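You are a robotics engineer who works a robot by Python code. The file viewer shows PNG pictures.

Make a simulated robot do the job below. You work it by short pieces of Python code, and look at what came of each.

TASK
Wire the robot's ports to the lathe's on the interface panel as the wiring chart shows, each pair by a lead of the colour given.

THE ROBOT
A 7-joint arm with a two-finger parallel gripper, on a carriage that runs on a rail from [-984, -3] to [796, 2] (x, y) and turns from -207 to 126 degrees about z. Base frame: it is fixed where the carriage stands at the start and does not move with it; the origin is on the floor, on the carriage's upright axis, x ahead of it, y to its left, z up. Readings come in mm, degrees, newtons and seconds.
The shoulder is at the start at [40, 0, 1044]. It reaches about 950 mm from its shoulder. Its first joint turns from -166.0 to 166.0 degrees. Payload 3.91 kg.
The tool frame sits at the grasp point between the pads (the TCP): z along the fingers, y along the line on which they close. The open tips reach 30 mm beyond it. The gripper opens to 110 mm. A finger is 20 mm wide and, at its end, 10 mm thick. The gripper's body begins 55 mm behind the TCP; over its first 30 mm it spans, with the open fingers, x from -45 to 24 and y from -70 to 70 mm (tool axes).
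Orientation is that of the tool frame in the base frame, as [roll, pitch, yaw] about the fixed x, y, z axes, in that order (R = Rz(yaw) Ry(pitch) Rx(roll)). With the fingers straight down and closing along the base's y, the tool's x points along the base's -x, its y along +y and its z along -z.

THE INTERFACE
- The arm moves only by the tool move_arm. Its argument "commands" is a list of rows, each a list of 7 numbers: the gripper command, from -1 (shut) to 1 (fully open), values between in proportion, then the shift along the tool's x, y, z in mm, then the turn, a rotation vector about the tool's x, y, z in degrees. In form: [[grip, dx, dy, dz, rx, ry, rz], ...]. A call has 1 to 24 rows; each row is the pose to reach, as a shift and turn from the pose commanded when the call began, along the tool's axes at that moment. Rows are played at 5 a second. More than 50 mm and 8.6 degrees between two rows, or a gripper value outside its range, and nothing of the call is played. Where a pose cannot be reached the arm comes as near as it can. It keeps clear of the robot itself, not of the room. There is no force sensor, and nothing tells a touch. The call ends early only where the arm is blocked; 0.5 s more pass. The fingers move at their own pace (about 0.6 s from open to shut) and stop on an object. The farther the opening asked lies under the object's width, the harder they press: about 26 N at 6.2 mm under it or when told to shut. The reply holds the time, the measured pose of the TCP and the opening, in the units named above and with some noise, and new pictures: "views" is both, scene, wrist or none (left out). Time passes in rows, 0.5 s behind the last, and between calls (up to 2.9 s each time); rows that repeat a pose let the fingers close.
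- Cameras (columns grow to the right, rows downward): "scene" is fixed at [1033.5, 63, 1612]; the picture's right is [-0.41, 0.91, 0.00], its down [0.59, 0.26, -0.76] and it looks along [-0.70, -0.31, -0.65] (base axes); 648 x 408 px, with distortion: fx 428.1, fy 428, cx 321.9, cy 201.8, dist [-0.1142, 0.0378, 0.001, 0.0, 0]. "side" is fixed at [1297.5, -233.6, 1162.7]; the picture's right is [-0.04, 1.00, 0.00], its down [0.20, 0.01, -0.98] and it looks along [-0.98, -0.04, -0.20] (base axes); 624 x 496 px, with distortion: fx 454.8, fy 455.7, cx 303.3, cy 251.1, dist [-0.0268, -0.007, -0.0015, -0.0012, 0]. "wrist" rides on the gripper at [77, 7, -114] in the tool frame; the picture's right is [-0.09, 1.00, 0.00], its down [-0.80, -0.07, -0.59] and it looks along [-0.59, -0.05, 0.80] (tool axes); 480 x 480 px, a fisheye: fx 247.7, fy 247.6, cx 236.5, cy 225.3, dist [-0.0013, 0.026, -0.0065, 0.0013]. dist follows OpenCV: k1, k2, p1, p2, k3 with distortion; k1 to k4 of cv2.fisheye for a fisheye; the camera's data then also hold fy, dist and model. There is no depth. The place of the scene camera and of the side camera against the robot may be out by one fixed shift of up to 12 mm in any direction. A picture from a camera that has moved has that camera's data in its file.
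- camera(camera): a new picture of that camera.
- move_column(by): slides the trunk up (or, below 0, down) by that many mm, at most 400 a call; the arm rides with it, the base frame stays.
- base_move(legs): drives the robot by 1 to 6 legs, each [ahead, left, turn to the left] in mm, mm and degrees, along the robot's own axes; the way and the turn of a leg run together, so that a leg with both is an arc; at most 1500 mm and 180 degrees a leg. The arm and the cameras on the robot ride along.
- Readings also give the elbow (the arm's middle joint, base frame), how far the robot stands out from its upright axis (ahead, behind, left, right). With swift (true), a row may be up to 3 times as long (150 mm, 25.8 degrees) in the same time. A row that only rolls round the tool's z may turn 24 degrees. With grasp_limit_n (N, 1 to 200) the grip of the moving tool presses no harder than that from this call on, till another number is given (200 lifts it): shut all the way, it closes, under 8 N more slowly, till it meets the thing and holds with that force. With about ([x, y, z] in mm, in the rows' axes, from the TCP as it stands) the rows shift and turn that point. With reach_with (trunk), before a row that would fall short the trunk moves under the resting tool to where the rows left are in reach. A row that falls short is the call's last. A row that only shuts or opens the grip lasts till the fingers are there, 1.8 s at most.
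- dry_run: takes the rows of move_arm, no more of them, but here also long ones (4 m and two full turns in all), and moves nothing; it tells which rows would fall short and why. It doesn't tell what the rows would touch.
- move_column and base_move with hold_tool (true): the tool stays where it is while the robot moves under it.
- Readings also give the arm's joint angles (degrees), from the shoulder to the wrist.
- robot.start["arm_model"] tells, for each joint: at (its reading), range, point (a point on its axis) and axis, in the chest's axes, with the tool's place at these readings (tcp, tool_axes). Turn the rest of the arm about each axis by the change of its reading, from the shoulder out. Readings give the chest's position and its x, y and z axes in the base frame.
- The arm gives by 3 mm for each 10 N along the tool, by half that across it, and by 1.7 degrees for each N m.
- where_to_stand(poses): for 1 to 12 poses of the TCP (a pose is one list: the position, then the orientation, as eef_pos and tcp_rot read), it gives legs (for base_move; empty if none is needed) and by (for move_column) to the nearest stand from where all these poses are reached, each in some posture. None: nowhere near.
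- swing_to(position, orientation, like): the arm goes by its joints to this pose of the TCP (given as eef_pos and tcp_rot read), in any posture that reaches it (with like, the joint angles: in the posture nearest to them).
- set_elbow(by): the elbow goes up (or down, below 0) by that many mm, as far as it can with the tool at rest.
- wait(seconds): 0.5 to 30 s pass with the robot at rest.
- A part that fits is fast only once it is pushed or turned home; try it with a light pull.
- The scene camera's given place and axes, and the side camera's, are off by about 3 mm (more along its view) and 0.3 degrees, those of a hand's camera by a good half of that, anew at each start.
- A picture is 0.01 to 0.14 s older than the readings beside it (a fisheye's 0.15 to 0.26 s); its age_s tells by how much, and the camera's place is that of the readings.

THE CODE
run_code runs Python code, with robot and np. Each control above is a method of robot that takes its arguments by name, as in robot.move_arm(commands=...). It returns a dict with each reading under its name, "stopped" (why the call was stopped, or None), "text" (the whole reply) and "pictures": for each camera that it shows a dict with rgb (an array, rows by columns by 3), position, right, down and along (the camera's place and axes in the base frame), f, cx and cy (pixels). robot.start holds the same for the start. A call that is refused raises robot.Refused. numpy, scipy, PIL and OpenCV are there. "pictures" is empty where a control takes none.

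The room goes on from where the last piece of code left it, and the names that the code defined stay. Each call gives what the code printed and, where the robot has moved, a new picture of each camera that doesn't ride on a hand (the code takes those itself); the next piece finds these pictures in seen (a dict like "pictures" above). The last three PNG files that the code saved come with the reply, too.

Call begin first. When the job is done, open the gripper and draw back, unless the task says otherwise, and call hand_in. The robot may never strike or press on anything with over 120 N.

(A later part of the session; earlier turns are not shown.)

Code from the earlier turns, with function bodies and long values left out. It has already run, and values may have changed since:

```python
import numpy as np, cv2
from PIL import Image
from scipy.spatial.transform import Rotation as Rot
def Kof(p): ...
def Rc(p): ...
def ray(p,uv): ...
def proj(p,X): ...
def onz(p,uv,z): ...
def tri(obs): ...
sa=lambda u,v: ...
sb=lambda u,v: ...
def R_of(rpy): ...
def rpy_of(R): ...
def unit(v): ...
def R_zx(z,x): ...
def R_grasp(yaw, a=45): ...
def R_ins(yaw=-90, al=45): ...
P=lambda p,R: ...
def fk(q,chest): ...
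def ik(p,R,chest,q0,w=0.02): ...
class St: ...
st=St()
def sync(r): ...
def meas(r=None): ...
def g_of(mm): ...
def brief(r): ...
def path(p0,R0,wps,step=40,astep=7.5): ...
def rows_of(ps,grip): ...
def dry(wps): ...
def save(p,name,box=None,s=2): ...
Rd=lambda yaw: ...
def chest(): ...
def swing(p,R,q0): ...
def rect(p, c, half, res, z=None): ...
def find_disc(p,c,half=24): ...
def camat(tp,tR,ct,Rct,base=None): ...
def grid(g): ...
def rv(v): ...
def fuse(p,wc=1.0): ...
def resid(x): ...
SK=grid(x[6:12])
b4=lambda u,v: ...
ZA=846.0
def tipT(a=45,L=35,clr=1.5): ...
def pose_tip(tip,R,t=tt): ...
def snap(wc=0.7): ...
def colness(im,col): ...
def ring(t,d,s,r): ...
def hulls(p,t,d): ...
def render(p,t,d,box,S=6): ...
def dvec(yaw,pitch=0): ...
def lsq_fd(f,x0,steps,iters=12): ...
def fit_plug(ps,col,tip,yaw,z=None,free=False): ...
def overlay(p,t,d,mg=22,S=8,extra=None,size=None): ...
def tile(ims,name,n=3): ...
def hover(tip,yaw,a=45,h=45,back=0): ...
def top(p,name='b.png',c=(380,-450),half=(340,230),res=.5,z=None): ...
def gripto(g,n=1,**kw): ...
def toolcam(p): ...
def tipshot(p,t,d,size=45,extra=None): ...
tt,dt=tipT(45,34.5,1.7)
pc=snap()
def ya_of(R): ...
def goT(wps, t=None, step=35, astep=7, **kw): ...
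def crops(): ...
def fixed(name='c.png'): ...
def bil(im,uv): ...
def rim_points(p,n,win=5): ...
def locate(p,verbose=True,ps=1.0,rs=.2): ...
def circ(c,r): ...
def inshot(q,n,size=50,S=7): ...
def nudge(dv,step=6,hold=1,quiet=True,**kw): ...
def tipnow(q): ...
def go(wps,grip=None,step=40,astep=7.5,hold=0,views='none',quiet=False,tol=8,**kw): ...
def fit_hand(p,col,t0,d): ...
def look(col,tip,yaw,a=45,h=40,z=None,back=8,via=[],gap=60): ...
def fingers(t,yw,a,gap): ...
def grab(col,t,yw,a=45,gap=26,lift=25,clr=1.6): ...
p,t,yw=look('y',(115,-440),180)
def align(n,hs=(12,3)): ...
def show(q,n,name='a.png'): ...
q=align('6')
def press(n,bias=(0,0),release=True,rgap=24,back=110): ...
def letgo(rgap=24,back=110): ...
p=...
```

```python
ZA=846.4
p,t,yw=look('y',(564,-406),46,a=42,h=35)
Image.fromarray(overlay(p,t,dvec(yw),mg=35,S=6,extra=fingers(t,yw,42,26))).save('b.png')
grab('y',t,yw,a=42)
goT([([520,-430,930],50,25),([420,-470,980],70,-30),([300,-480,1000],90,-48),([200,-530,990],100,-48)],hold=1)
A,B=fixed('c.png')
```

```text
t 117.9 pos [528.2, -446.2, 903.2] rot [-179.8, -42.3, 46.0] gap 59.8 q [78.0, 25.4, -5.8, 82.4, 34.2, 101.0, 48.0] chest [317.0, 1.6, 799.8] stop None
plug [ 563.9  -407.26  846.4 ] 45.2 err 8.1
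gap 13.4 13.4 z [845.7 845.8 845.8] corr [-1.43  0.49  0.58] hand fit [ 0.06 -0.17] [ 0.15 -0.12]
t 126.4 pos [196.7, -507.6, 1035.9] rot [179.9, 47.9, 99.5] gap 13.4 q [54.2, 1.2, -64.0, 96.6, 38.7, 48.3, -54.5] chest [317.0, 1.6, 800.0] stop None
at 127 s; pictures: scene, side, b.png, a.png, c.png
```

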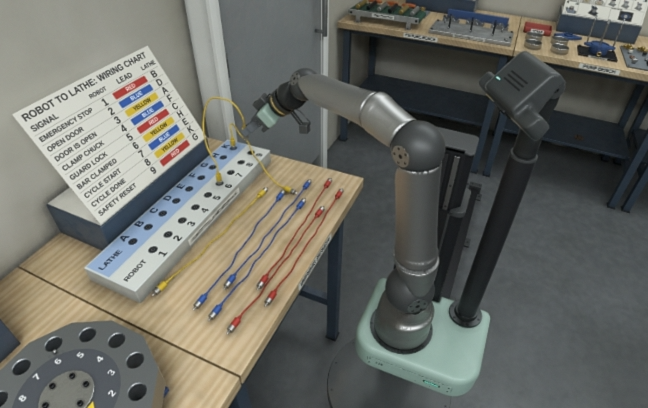

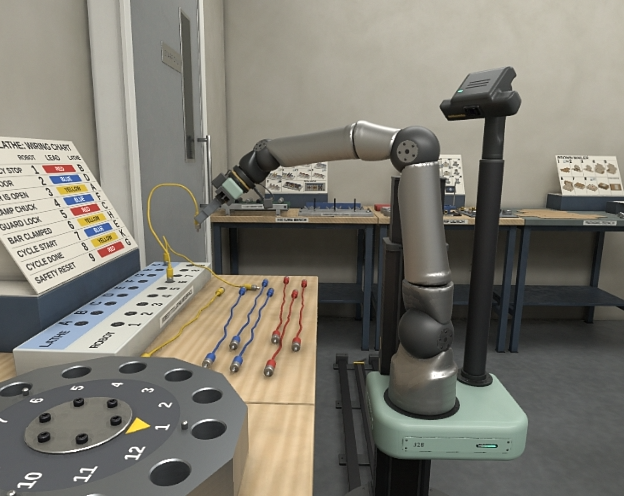

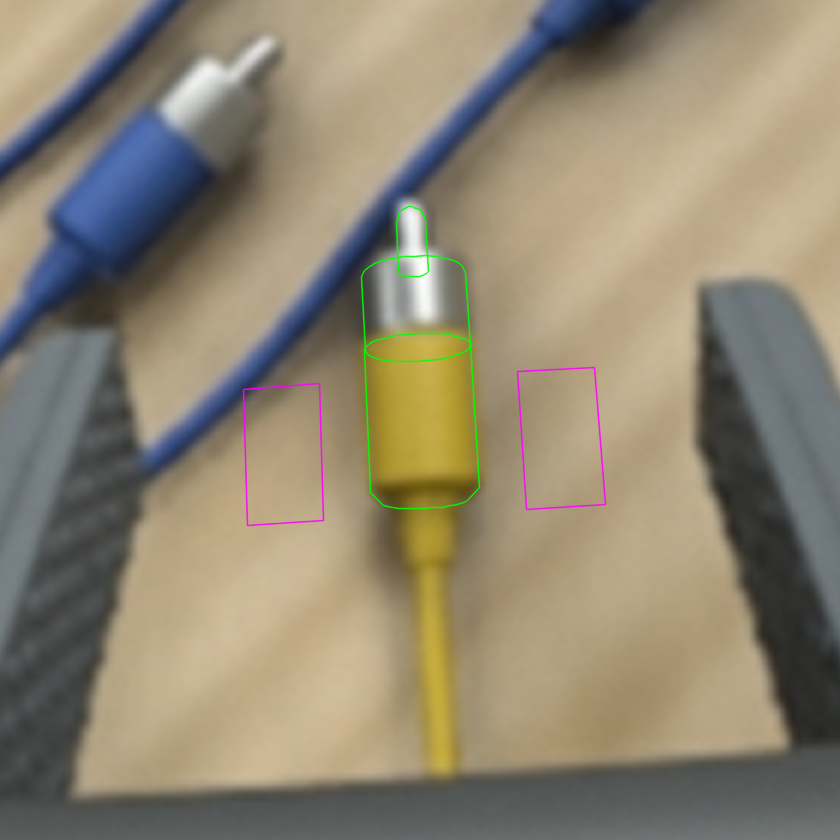

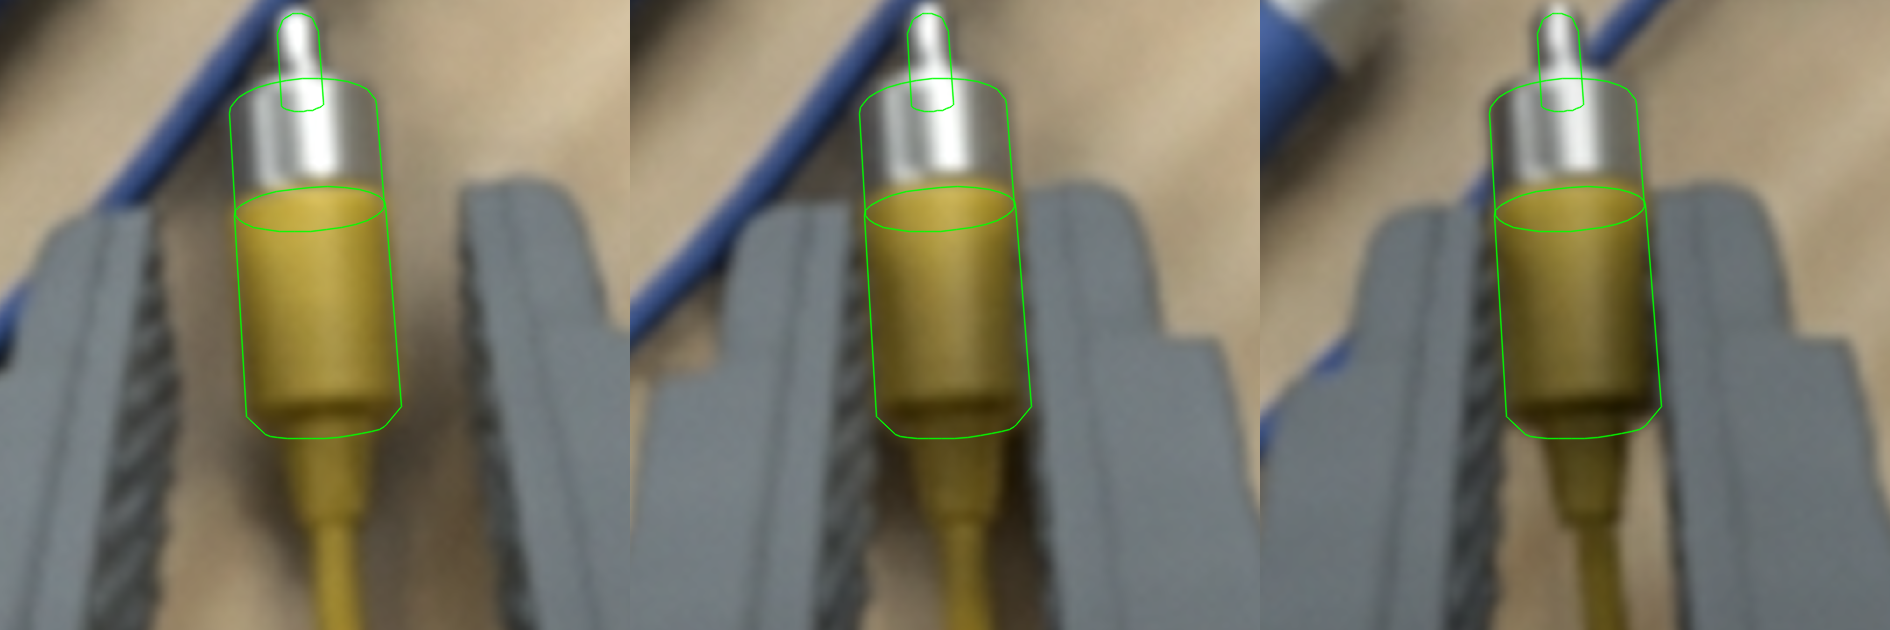

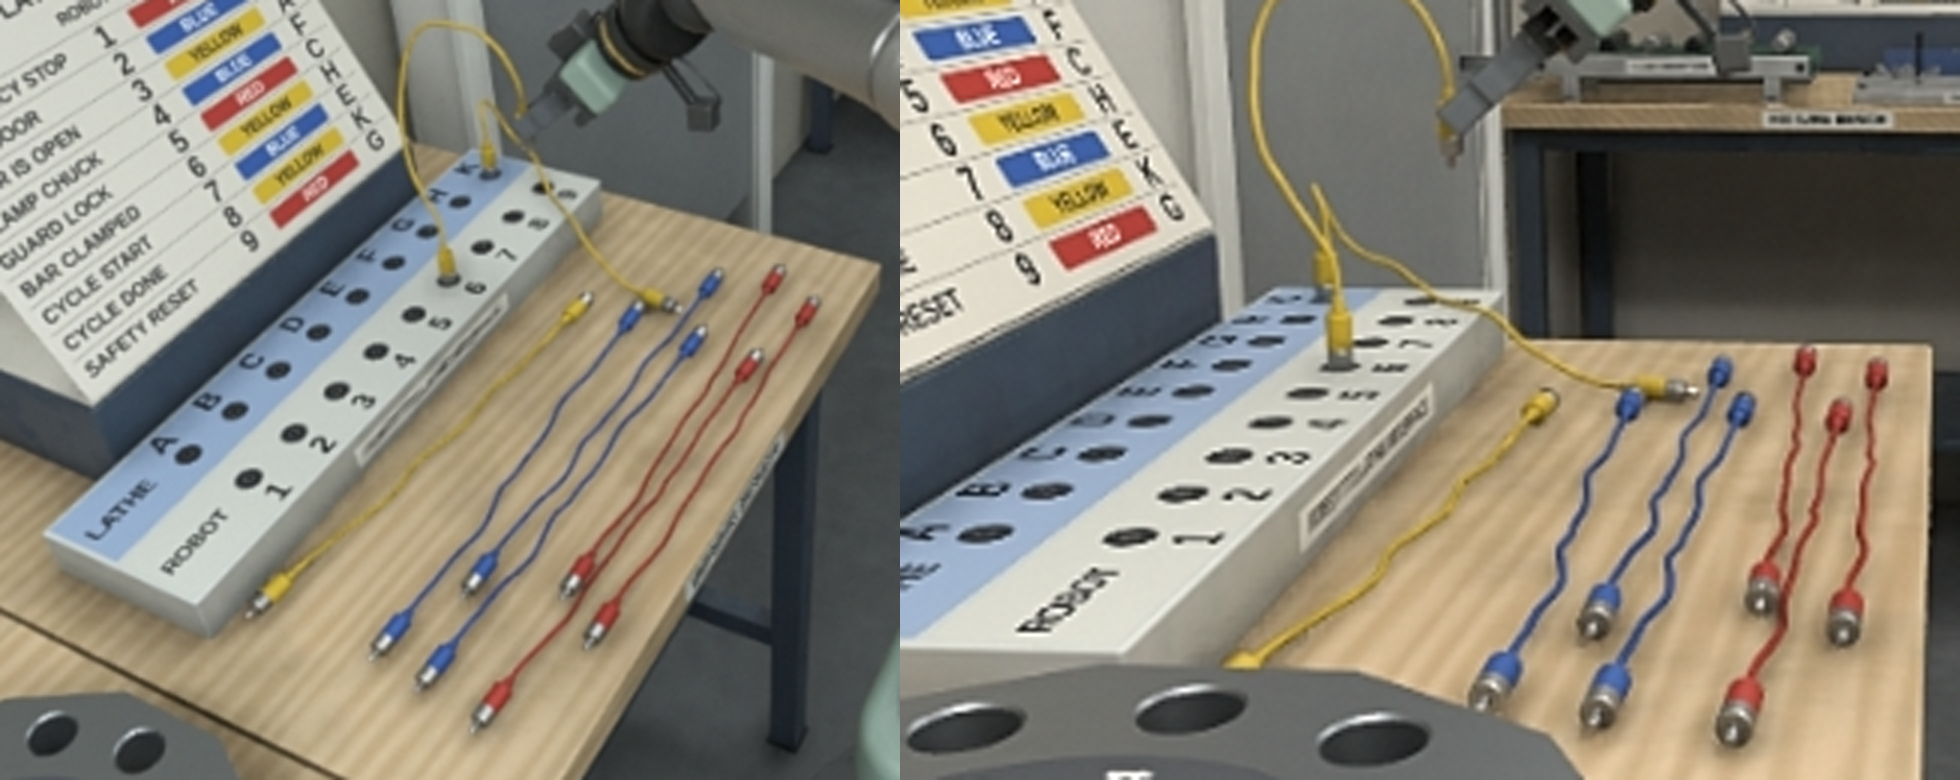

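```python
goT([(SK['H']+[0,0,60],95,-48),(SK['H']+[0,0,25],95,-48)],hold=2)
q=align('H'); show(q,'H','b.png'); A,B=fixed(); save(q,'a.png')
```

```text
t 128.3 pos [174.2, -617.6, 954.6] rot [179.4, 47.7, 94.6] gap 13.4 q [72.4, 25.5, -55.8, 88.1, 65.4, 49.5, -65.9] chest [317.0, 1.6, 800.0] stop None
loc 6789DEFGHK 330 d [-0.06 -0.39 -1.06 -0.07 -0.19  0.05 -0.07] mad 0.09
hand fit now [-0.66 -0.24]
tip-socket [ 0.05 -0.85  3.38] dir [ 0.01 -0.   -1.  ]
at 130 s; pictures: scene, side, b.png, c.png, a.png
```

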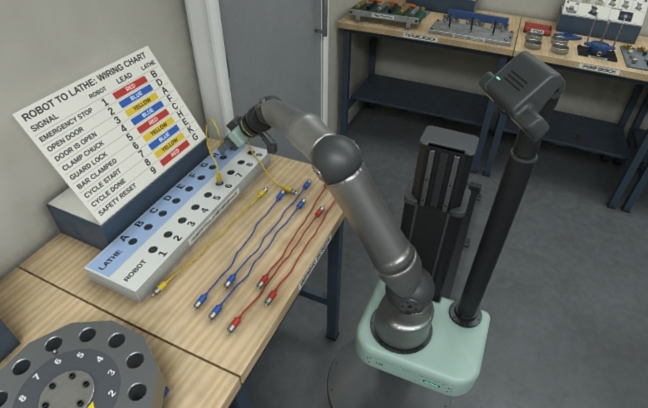

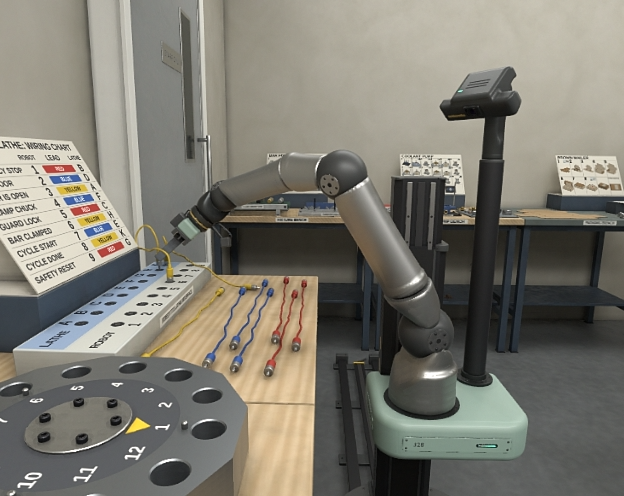

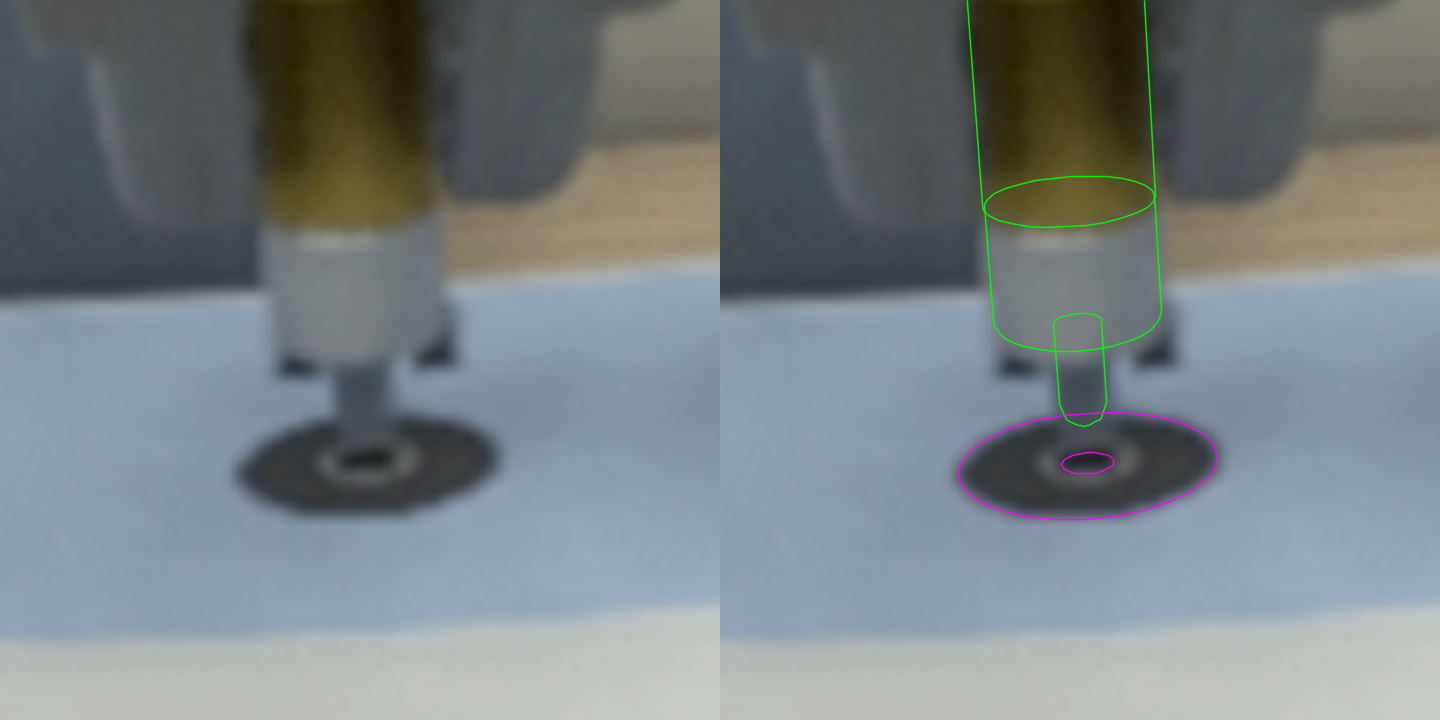

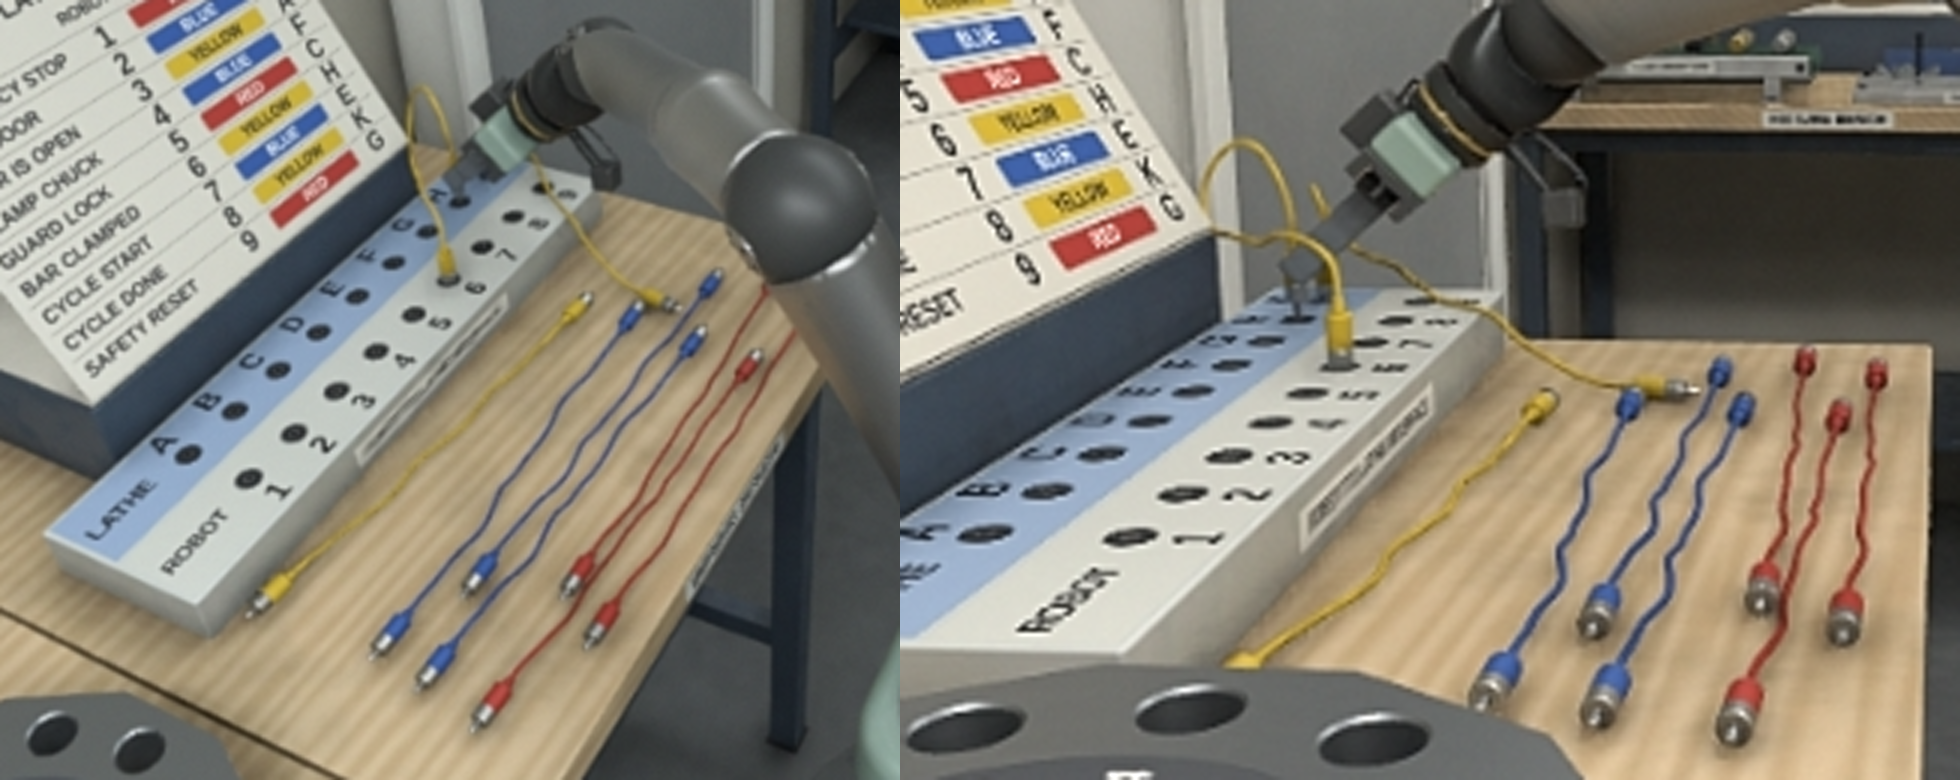

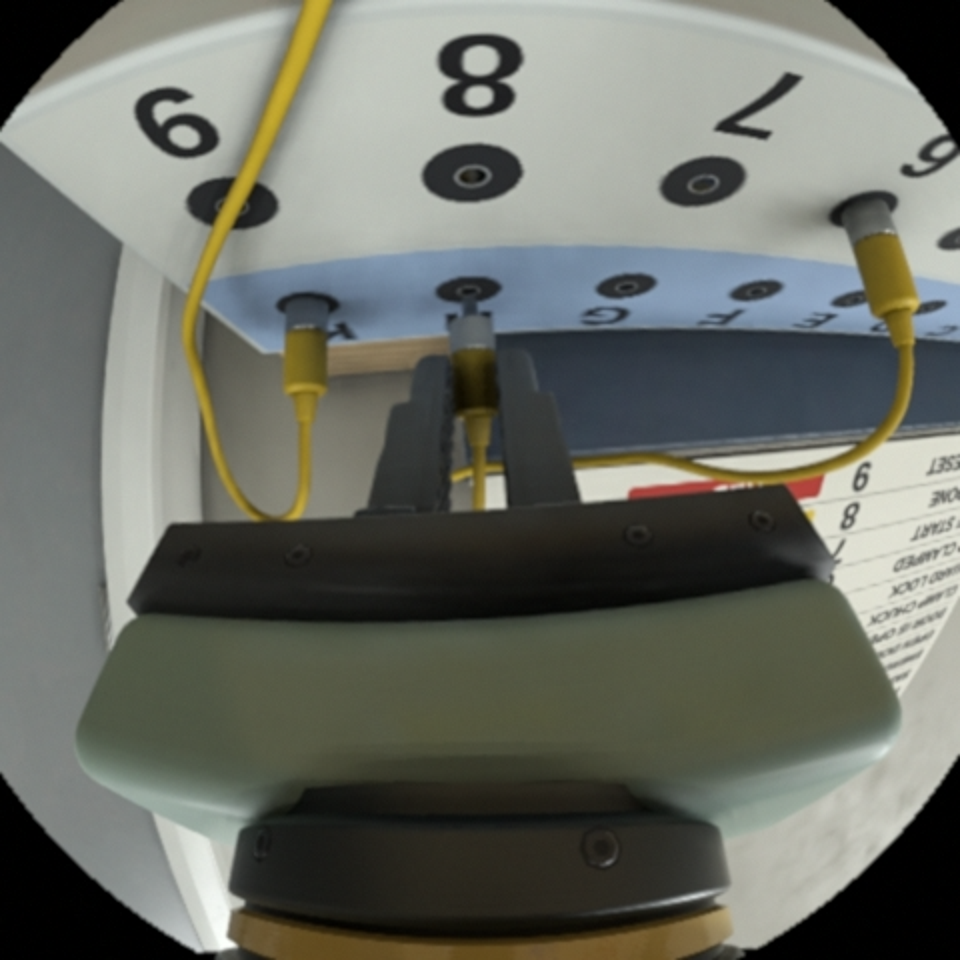

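```python
if press('H'):
    r=robot.set_elbow(by=60); st.last=r; brief(r); print(np.array(r['eef_pos'])-st.p)
    goT([([170,-470,1000],90,-20),([170,-420,950],90,5)],hold=2,grip=g_of(80))
    p=snap(); top(p,'a.png',c=(200,-450),half=(180,160),res=.35)
    A,B=fixed()
```

```text
cmd -6.5 tip [ 0.25  0.13 -2.87] hand [-0.96 -0.46] real -1.9 rot [-0.54 -0.47 -0.06] 13.4
cmd -17.0 tip [-0.02  0.16 -8.64] hand [-1.26 -0.38] real -7.4 rot [-1.07 -0.47 -0.02] 13.4
cmd -20.0 tip [-0.03  0.07 -8.87] hand [-1.42 -0.37] real -7.5 rot [-1.45 -0.51 -0.07] 13.4
not home?
cmd -8.9 tip [-0.03  0.18 -9.11] hand [-1.75 -0.44] real -7.4 rot [-0.27 -0.44 -0.1 ] 13.4
at 136 s; pictures: scene, side, b.png
```

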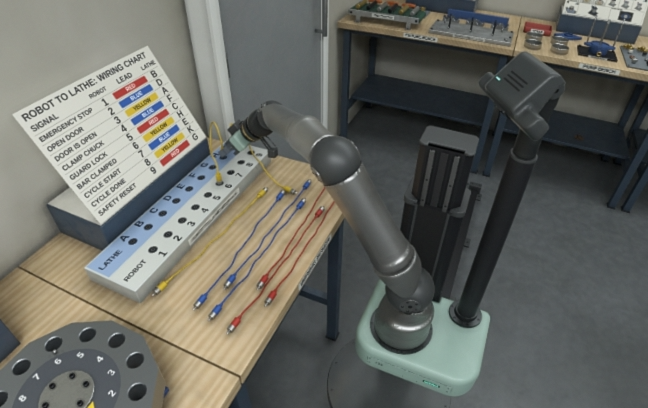

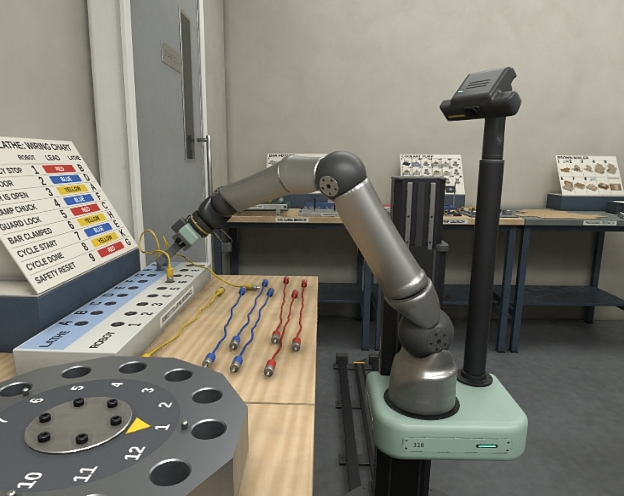

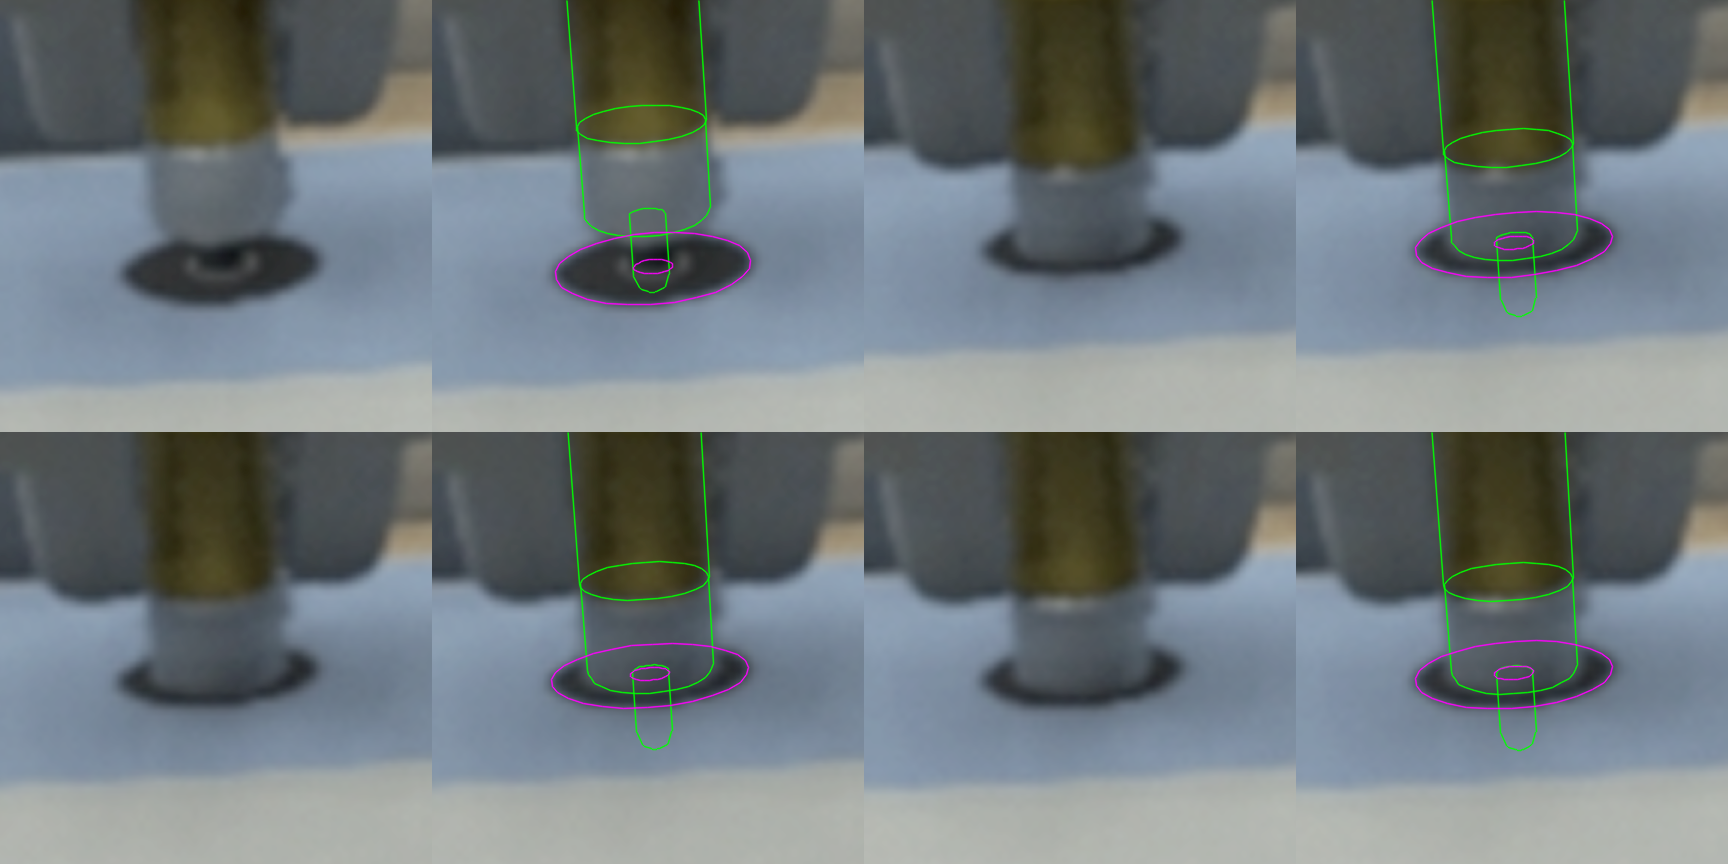

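```python
q0=locate(snap(0),False,ps=1.5); nudge([0,0,2],hold=1); q=locate(snap(0),False,ps=1.5); print(tipnow(q0)-SK['H'],tipnow(q)-SK['H'])
show(q,'H','b.png')
nudge([0,0,-2.2],hold=0); letgo()
r=robot.set_elbow(by=60); st.last=r; brief(r); print(np.array(r['eef_pos'])-st.p)
goT([([170,-470,1000],90,-20),([170,-420,950],90,5)],hold=2,grip=g_of(80))
p=snap(); top(p,'a.png',c=(200,-450),half=(180,160),res=.35)
A,B=fixed()
```

```text
[-0.03  0.2  -9.1 ] [-0.02  0.2  -9.11]
tip-socket [-0.02  0.2  -9.11] dir [ 0.01 -0.01 -1.  ]
t 141.2 pos [165.6, -537.5, 997.7] rot [179.6, 47.7, 94.5] gap 23.6 q [92.6, 6.7, -27.7, 96.4, 42.7, 43.2, -56.7] chest [316.1, 1.5, 801.5] stop None
[ 0.17 -0.68 -1.05]
t 143.5 pos [170.5, -442.6, 994.7] rot [-179.9, -5.1, 89.7] gap 79.9 q [92.7, 16.8, -25.7, 73.8, 4.8, 95.5, -27.2] chest [316.1, 1.5, 801.3] stop None
at 144 s; pictures: scene, side, b.png, a.png, c.png
```

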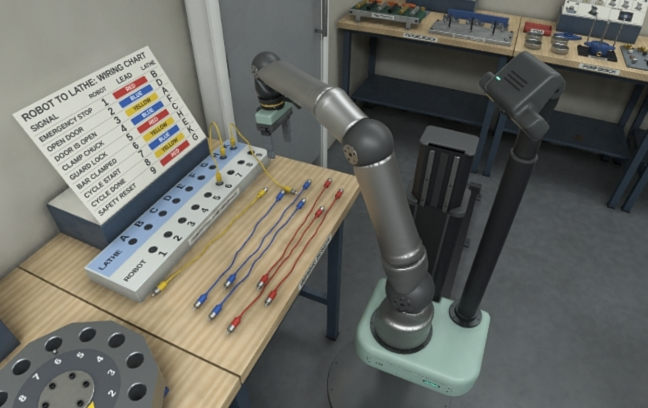

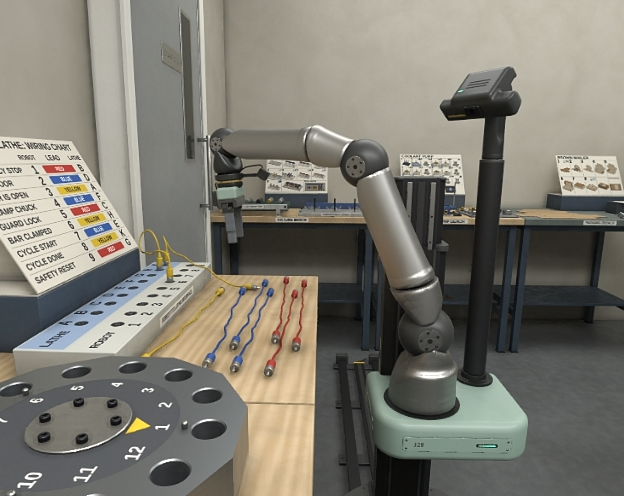

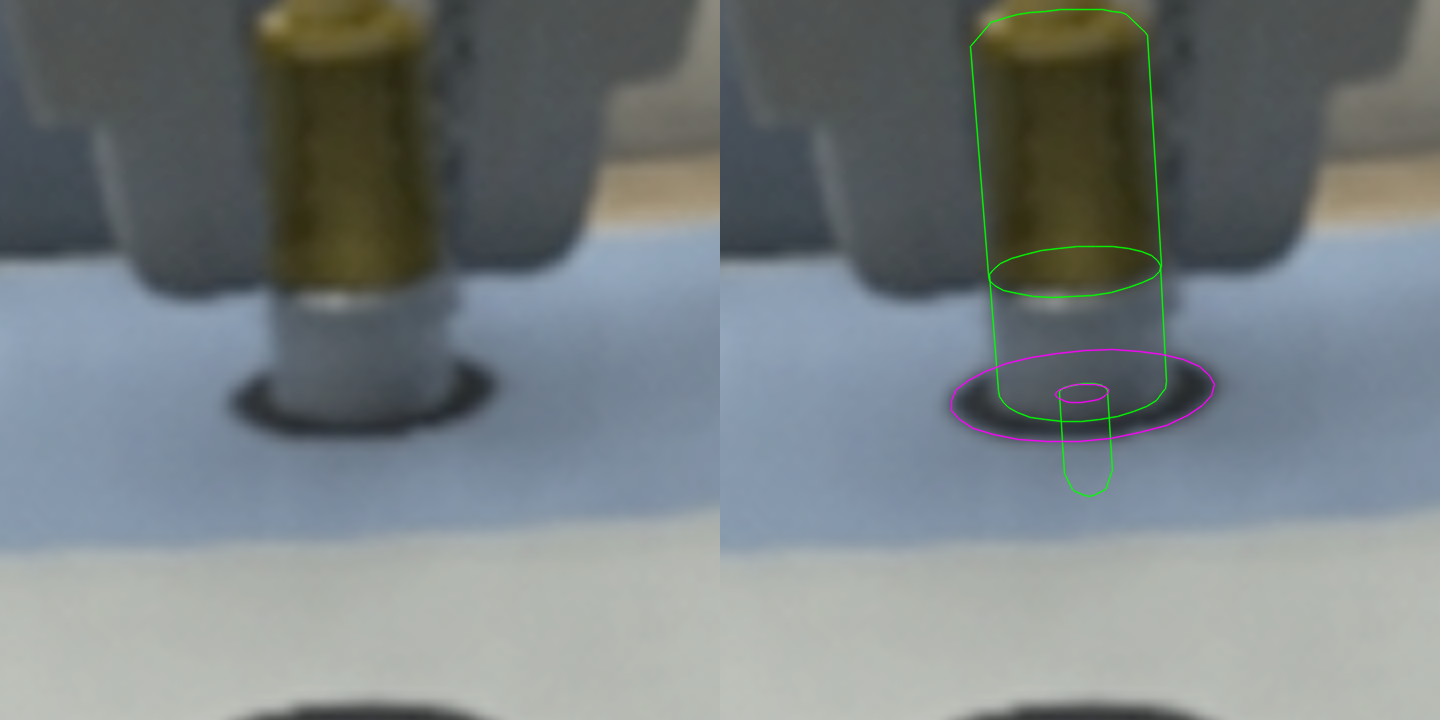

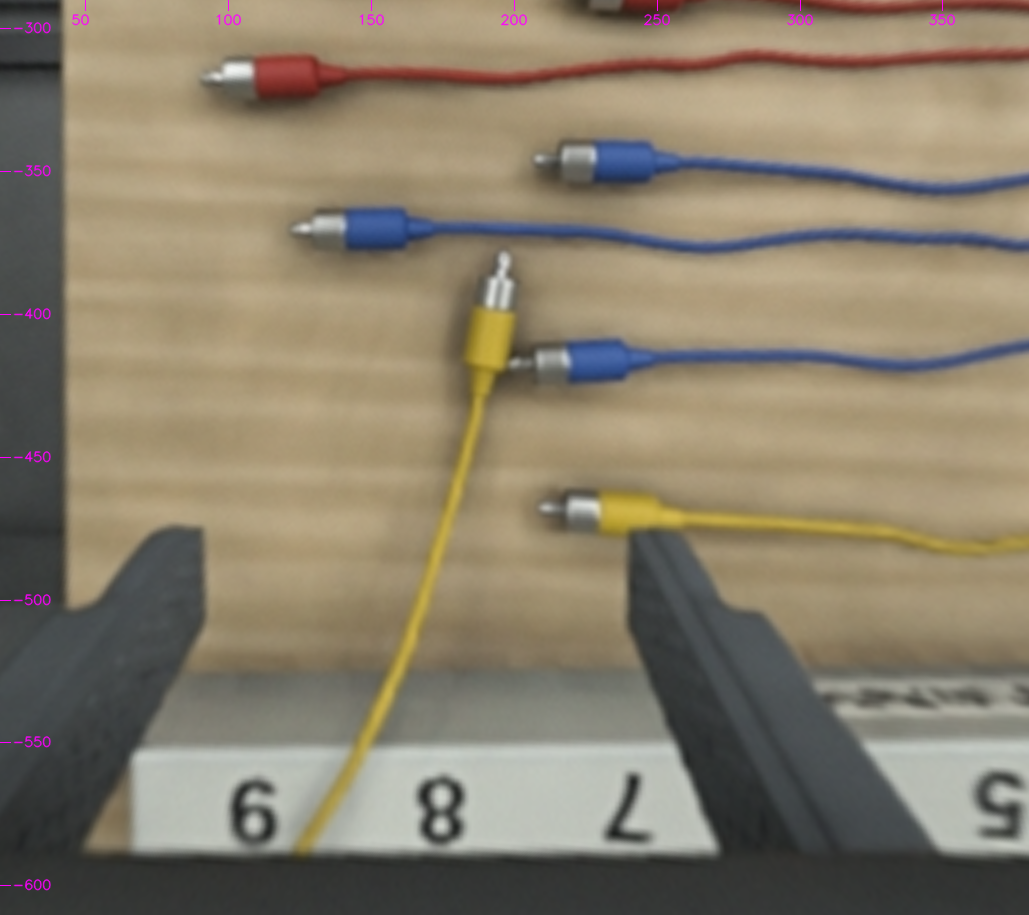

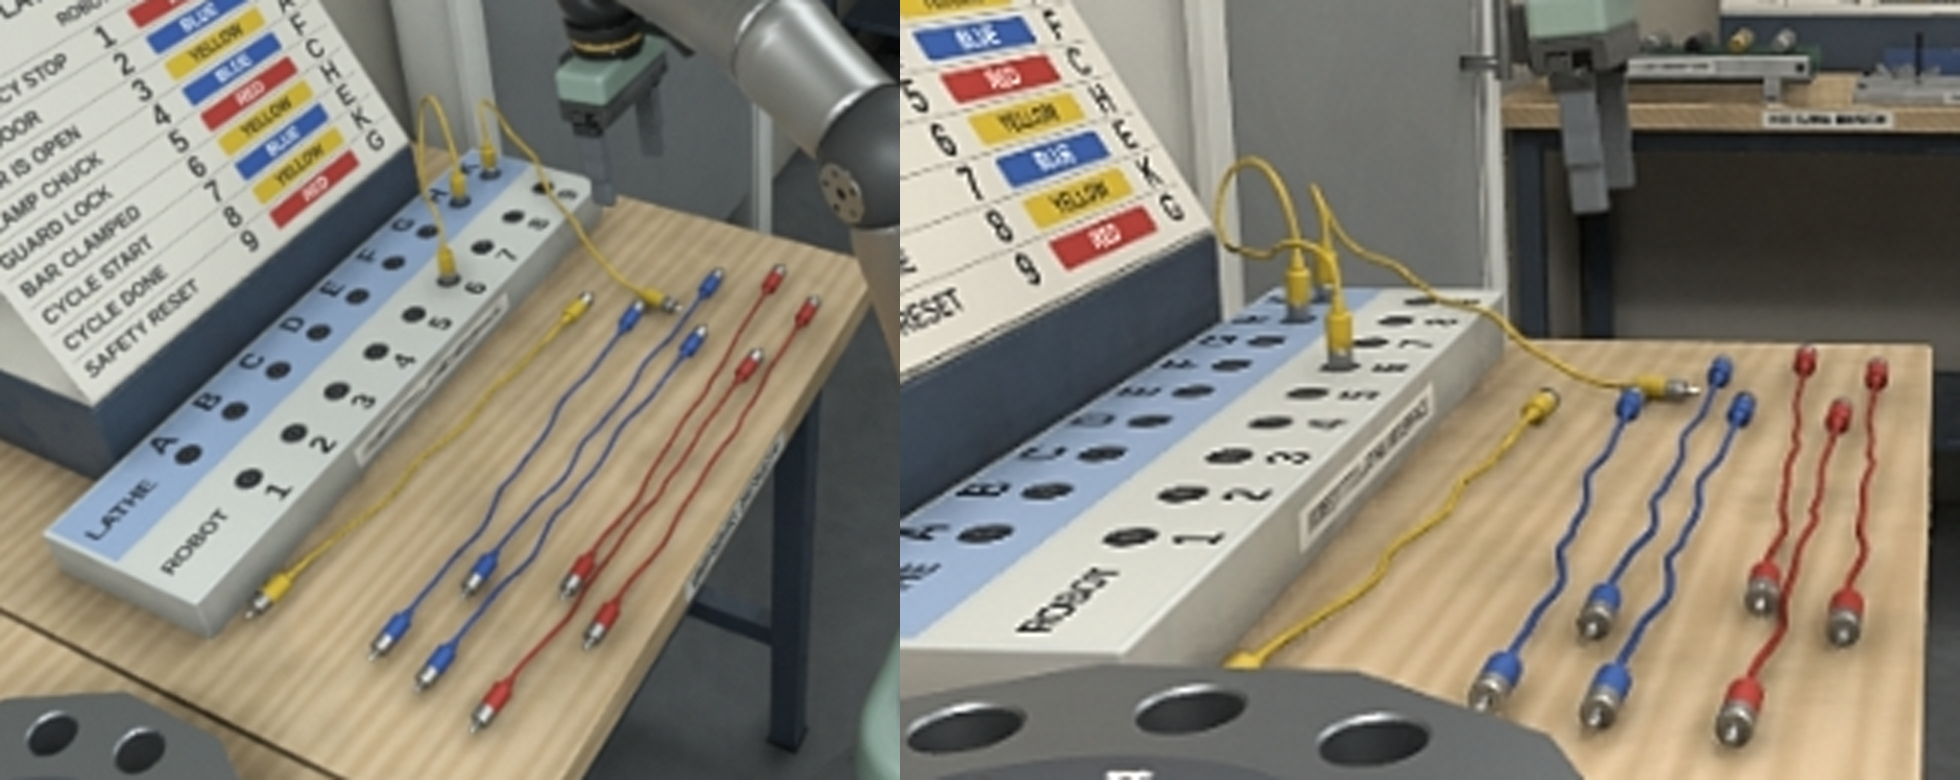

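```python
import io,contextlib
def press(n,bias=(0,0),release=True,rgap=24,back=110):
    q=st.q; e=SK[n]-tipnow(q); h0=-e[2]; z0=st.p[2]; ims=[]
    nudge([e[0]+bias[0],e[1]+bias[1],0],hold=0)
    def to(h,step=2):
        nudge([0,0,h-(h0+st.p[2]-z0)],step=step,hold=1,tol=20)
        q=locate(snap(0),False,ps=1.5); x=fit_hand(q,st.col,st.tt,st.dt); d=tipnow(q)-SK[n]
        print(f'cmd {h:.1f} tip',d,'hand',x,'rot',Rot.from_matrix(q['lR']@st.R.T).as_rotvec(degrees=True),st.last['finger_gap'])
        with contextlib.redirect_stdout(io.StringIO()): ims.append(inshot(q,n,32,5))
        return d[2]-x[0],d[2]
    r1,d1=to(-6.5,1.5)
    if d1>-1.8 or r1>-1:
        print('not entering'); to(3); tile(ims,'b.png',2); st.q=locate(snap(),False); return False
    r2,d2=to(-17); r3,d3=to(-19.5)
    if r3-r2<-.4:
        r2=r3; r3,d3=to(-22)
    if r3>-7 or d3>-7.8 or d3<-11 or r3-r2<-.5:
        print('not home?'); to(d3); tile(ims,'b.png',2); return False
    r4,d4=to(d3+2,4)
    tile(ims,'b.png',2)
    nudge([0,0,-2.2],step=3,hold=0)
    if d4-d3>.6: print('came out'); return False
    print('SEATED',n)
    if release: letgo(rgap,back)
    return True
def lookshow(col,tip,yaw,a=45,gap=26,**kw):
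    p,t,yw=look(col,tip,yaw,a=a,**kw)
    Image.fromarray(overlay(p,t,dvec(yw),mg=35,S=4,extra=fingers(t,yw,a,gap))).save('b.png'); return p,t,yw
def show(q,n,name='a.png'):
    a=inshot(q,n,40,6); w=cv2.resize(q['rgb'][0:300,::][::-1,::-1],None,fx=1.6,fy=1.6,interpolation=cv2.INTER_CUBIC)
    Image.fromarray(np.hstack([a,w[:a.shape[0]]])).save(name)
p,t,yw=lookshow('b',(200,-417),180,a=48,via=[([190,-415,930],150,30)])
grab('b',t,yw,a=48)
goT([([240,-420,915],175,42),([350,-450,935],110,10),([399,-530,935],90,-32),(SK['4']+[0,0,25],90,-42)],hold=2)
q=align('4'); show(q,'4','b.png'); A,B=fixed()
```

```text
t 147.0 pos [259.4, -415.1, 908.7] rot [-179.9, -47.8, 179.7] gap 60.4 q [71.3, 7.0, -12.0, 109.9, -47.7, 76.5, -65.8] chest [316.1, 1.5, 801.3] stop None
plug [ 197.91 -419.27  846.4 ] 182.6 err 11.1
gap 13.8 13.8 z [845.1 845.1 845.1] corr [-1.36 -1.38  1.75] hand fit [-1.07  0.12] [-0.87  0.34]
t 155.6 pos [399.7, -554.1, 959.1] rot [179.9, 42.0, 90.1] gap 13.8 q [67.6, 4.2, -17.4, 102.5, -4.5, 31.7, 8.4] chest [316.1, 1.6, 801.2] stop None
loc 12345678ABCEFH 518 d [ 0.17 -0.07 -0.54 -0.17 -0.07  0.07 -0.14] mad 0.08
hand fit now [-0.34 -0.3 ]
tip-socket [-0.1  -0.41  3.18] dir [ 0.  0. -1.]
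at 158 s; pictures: scene, side, a.png, b.png, c.png
```

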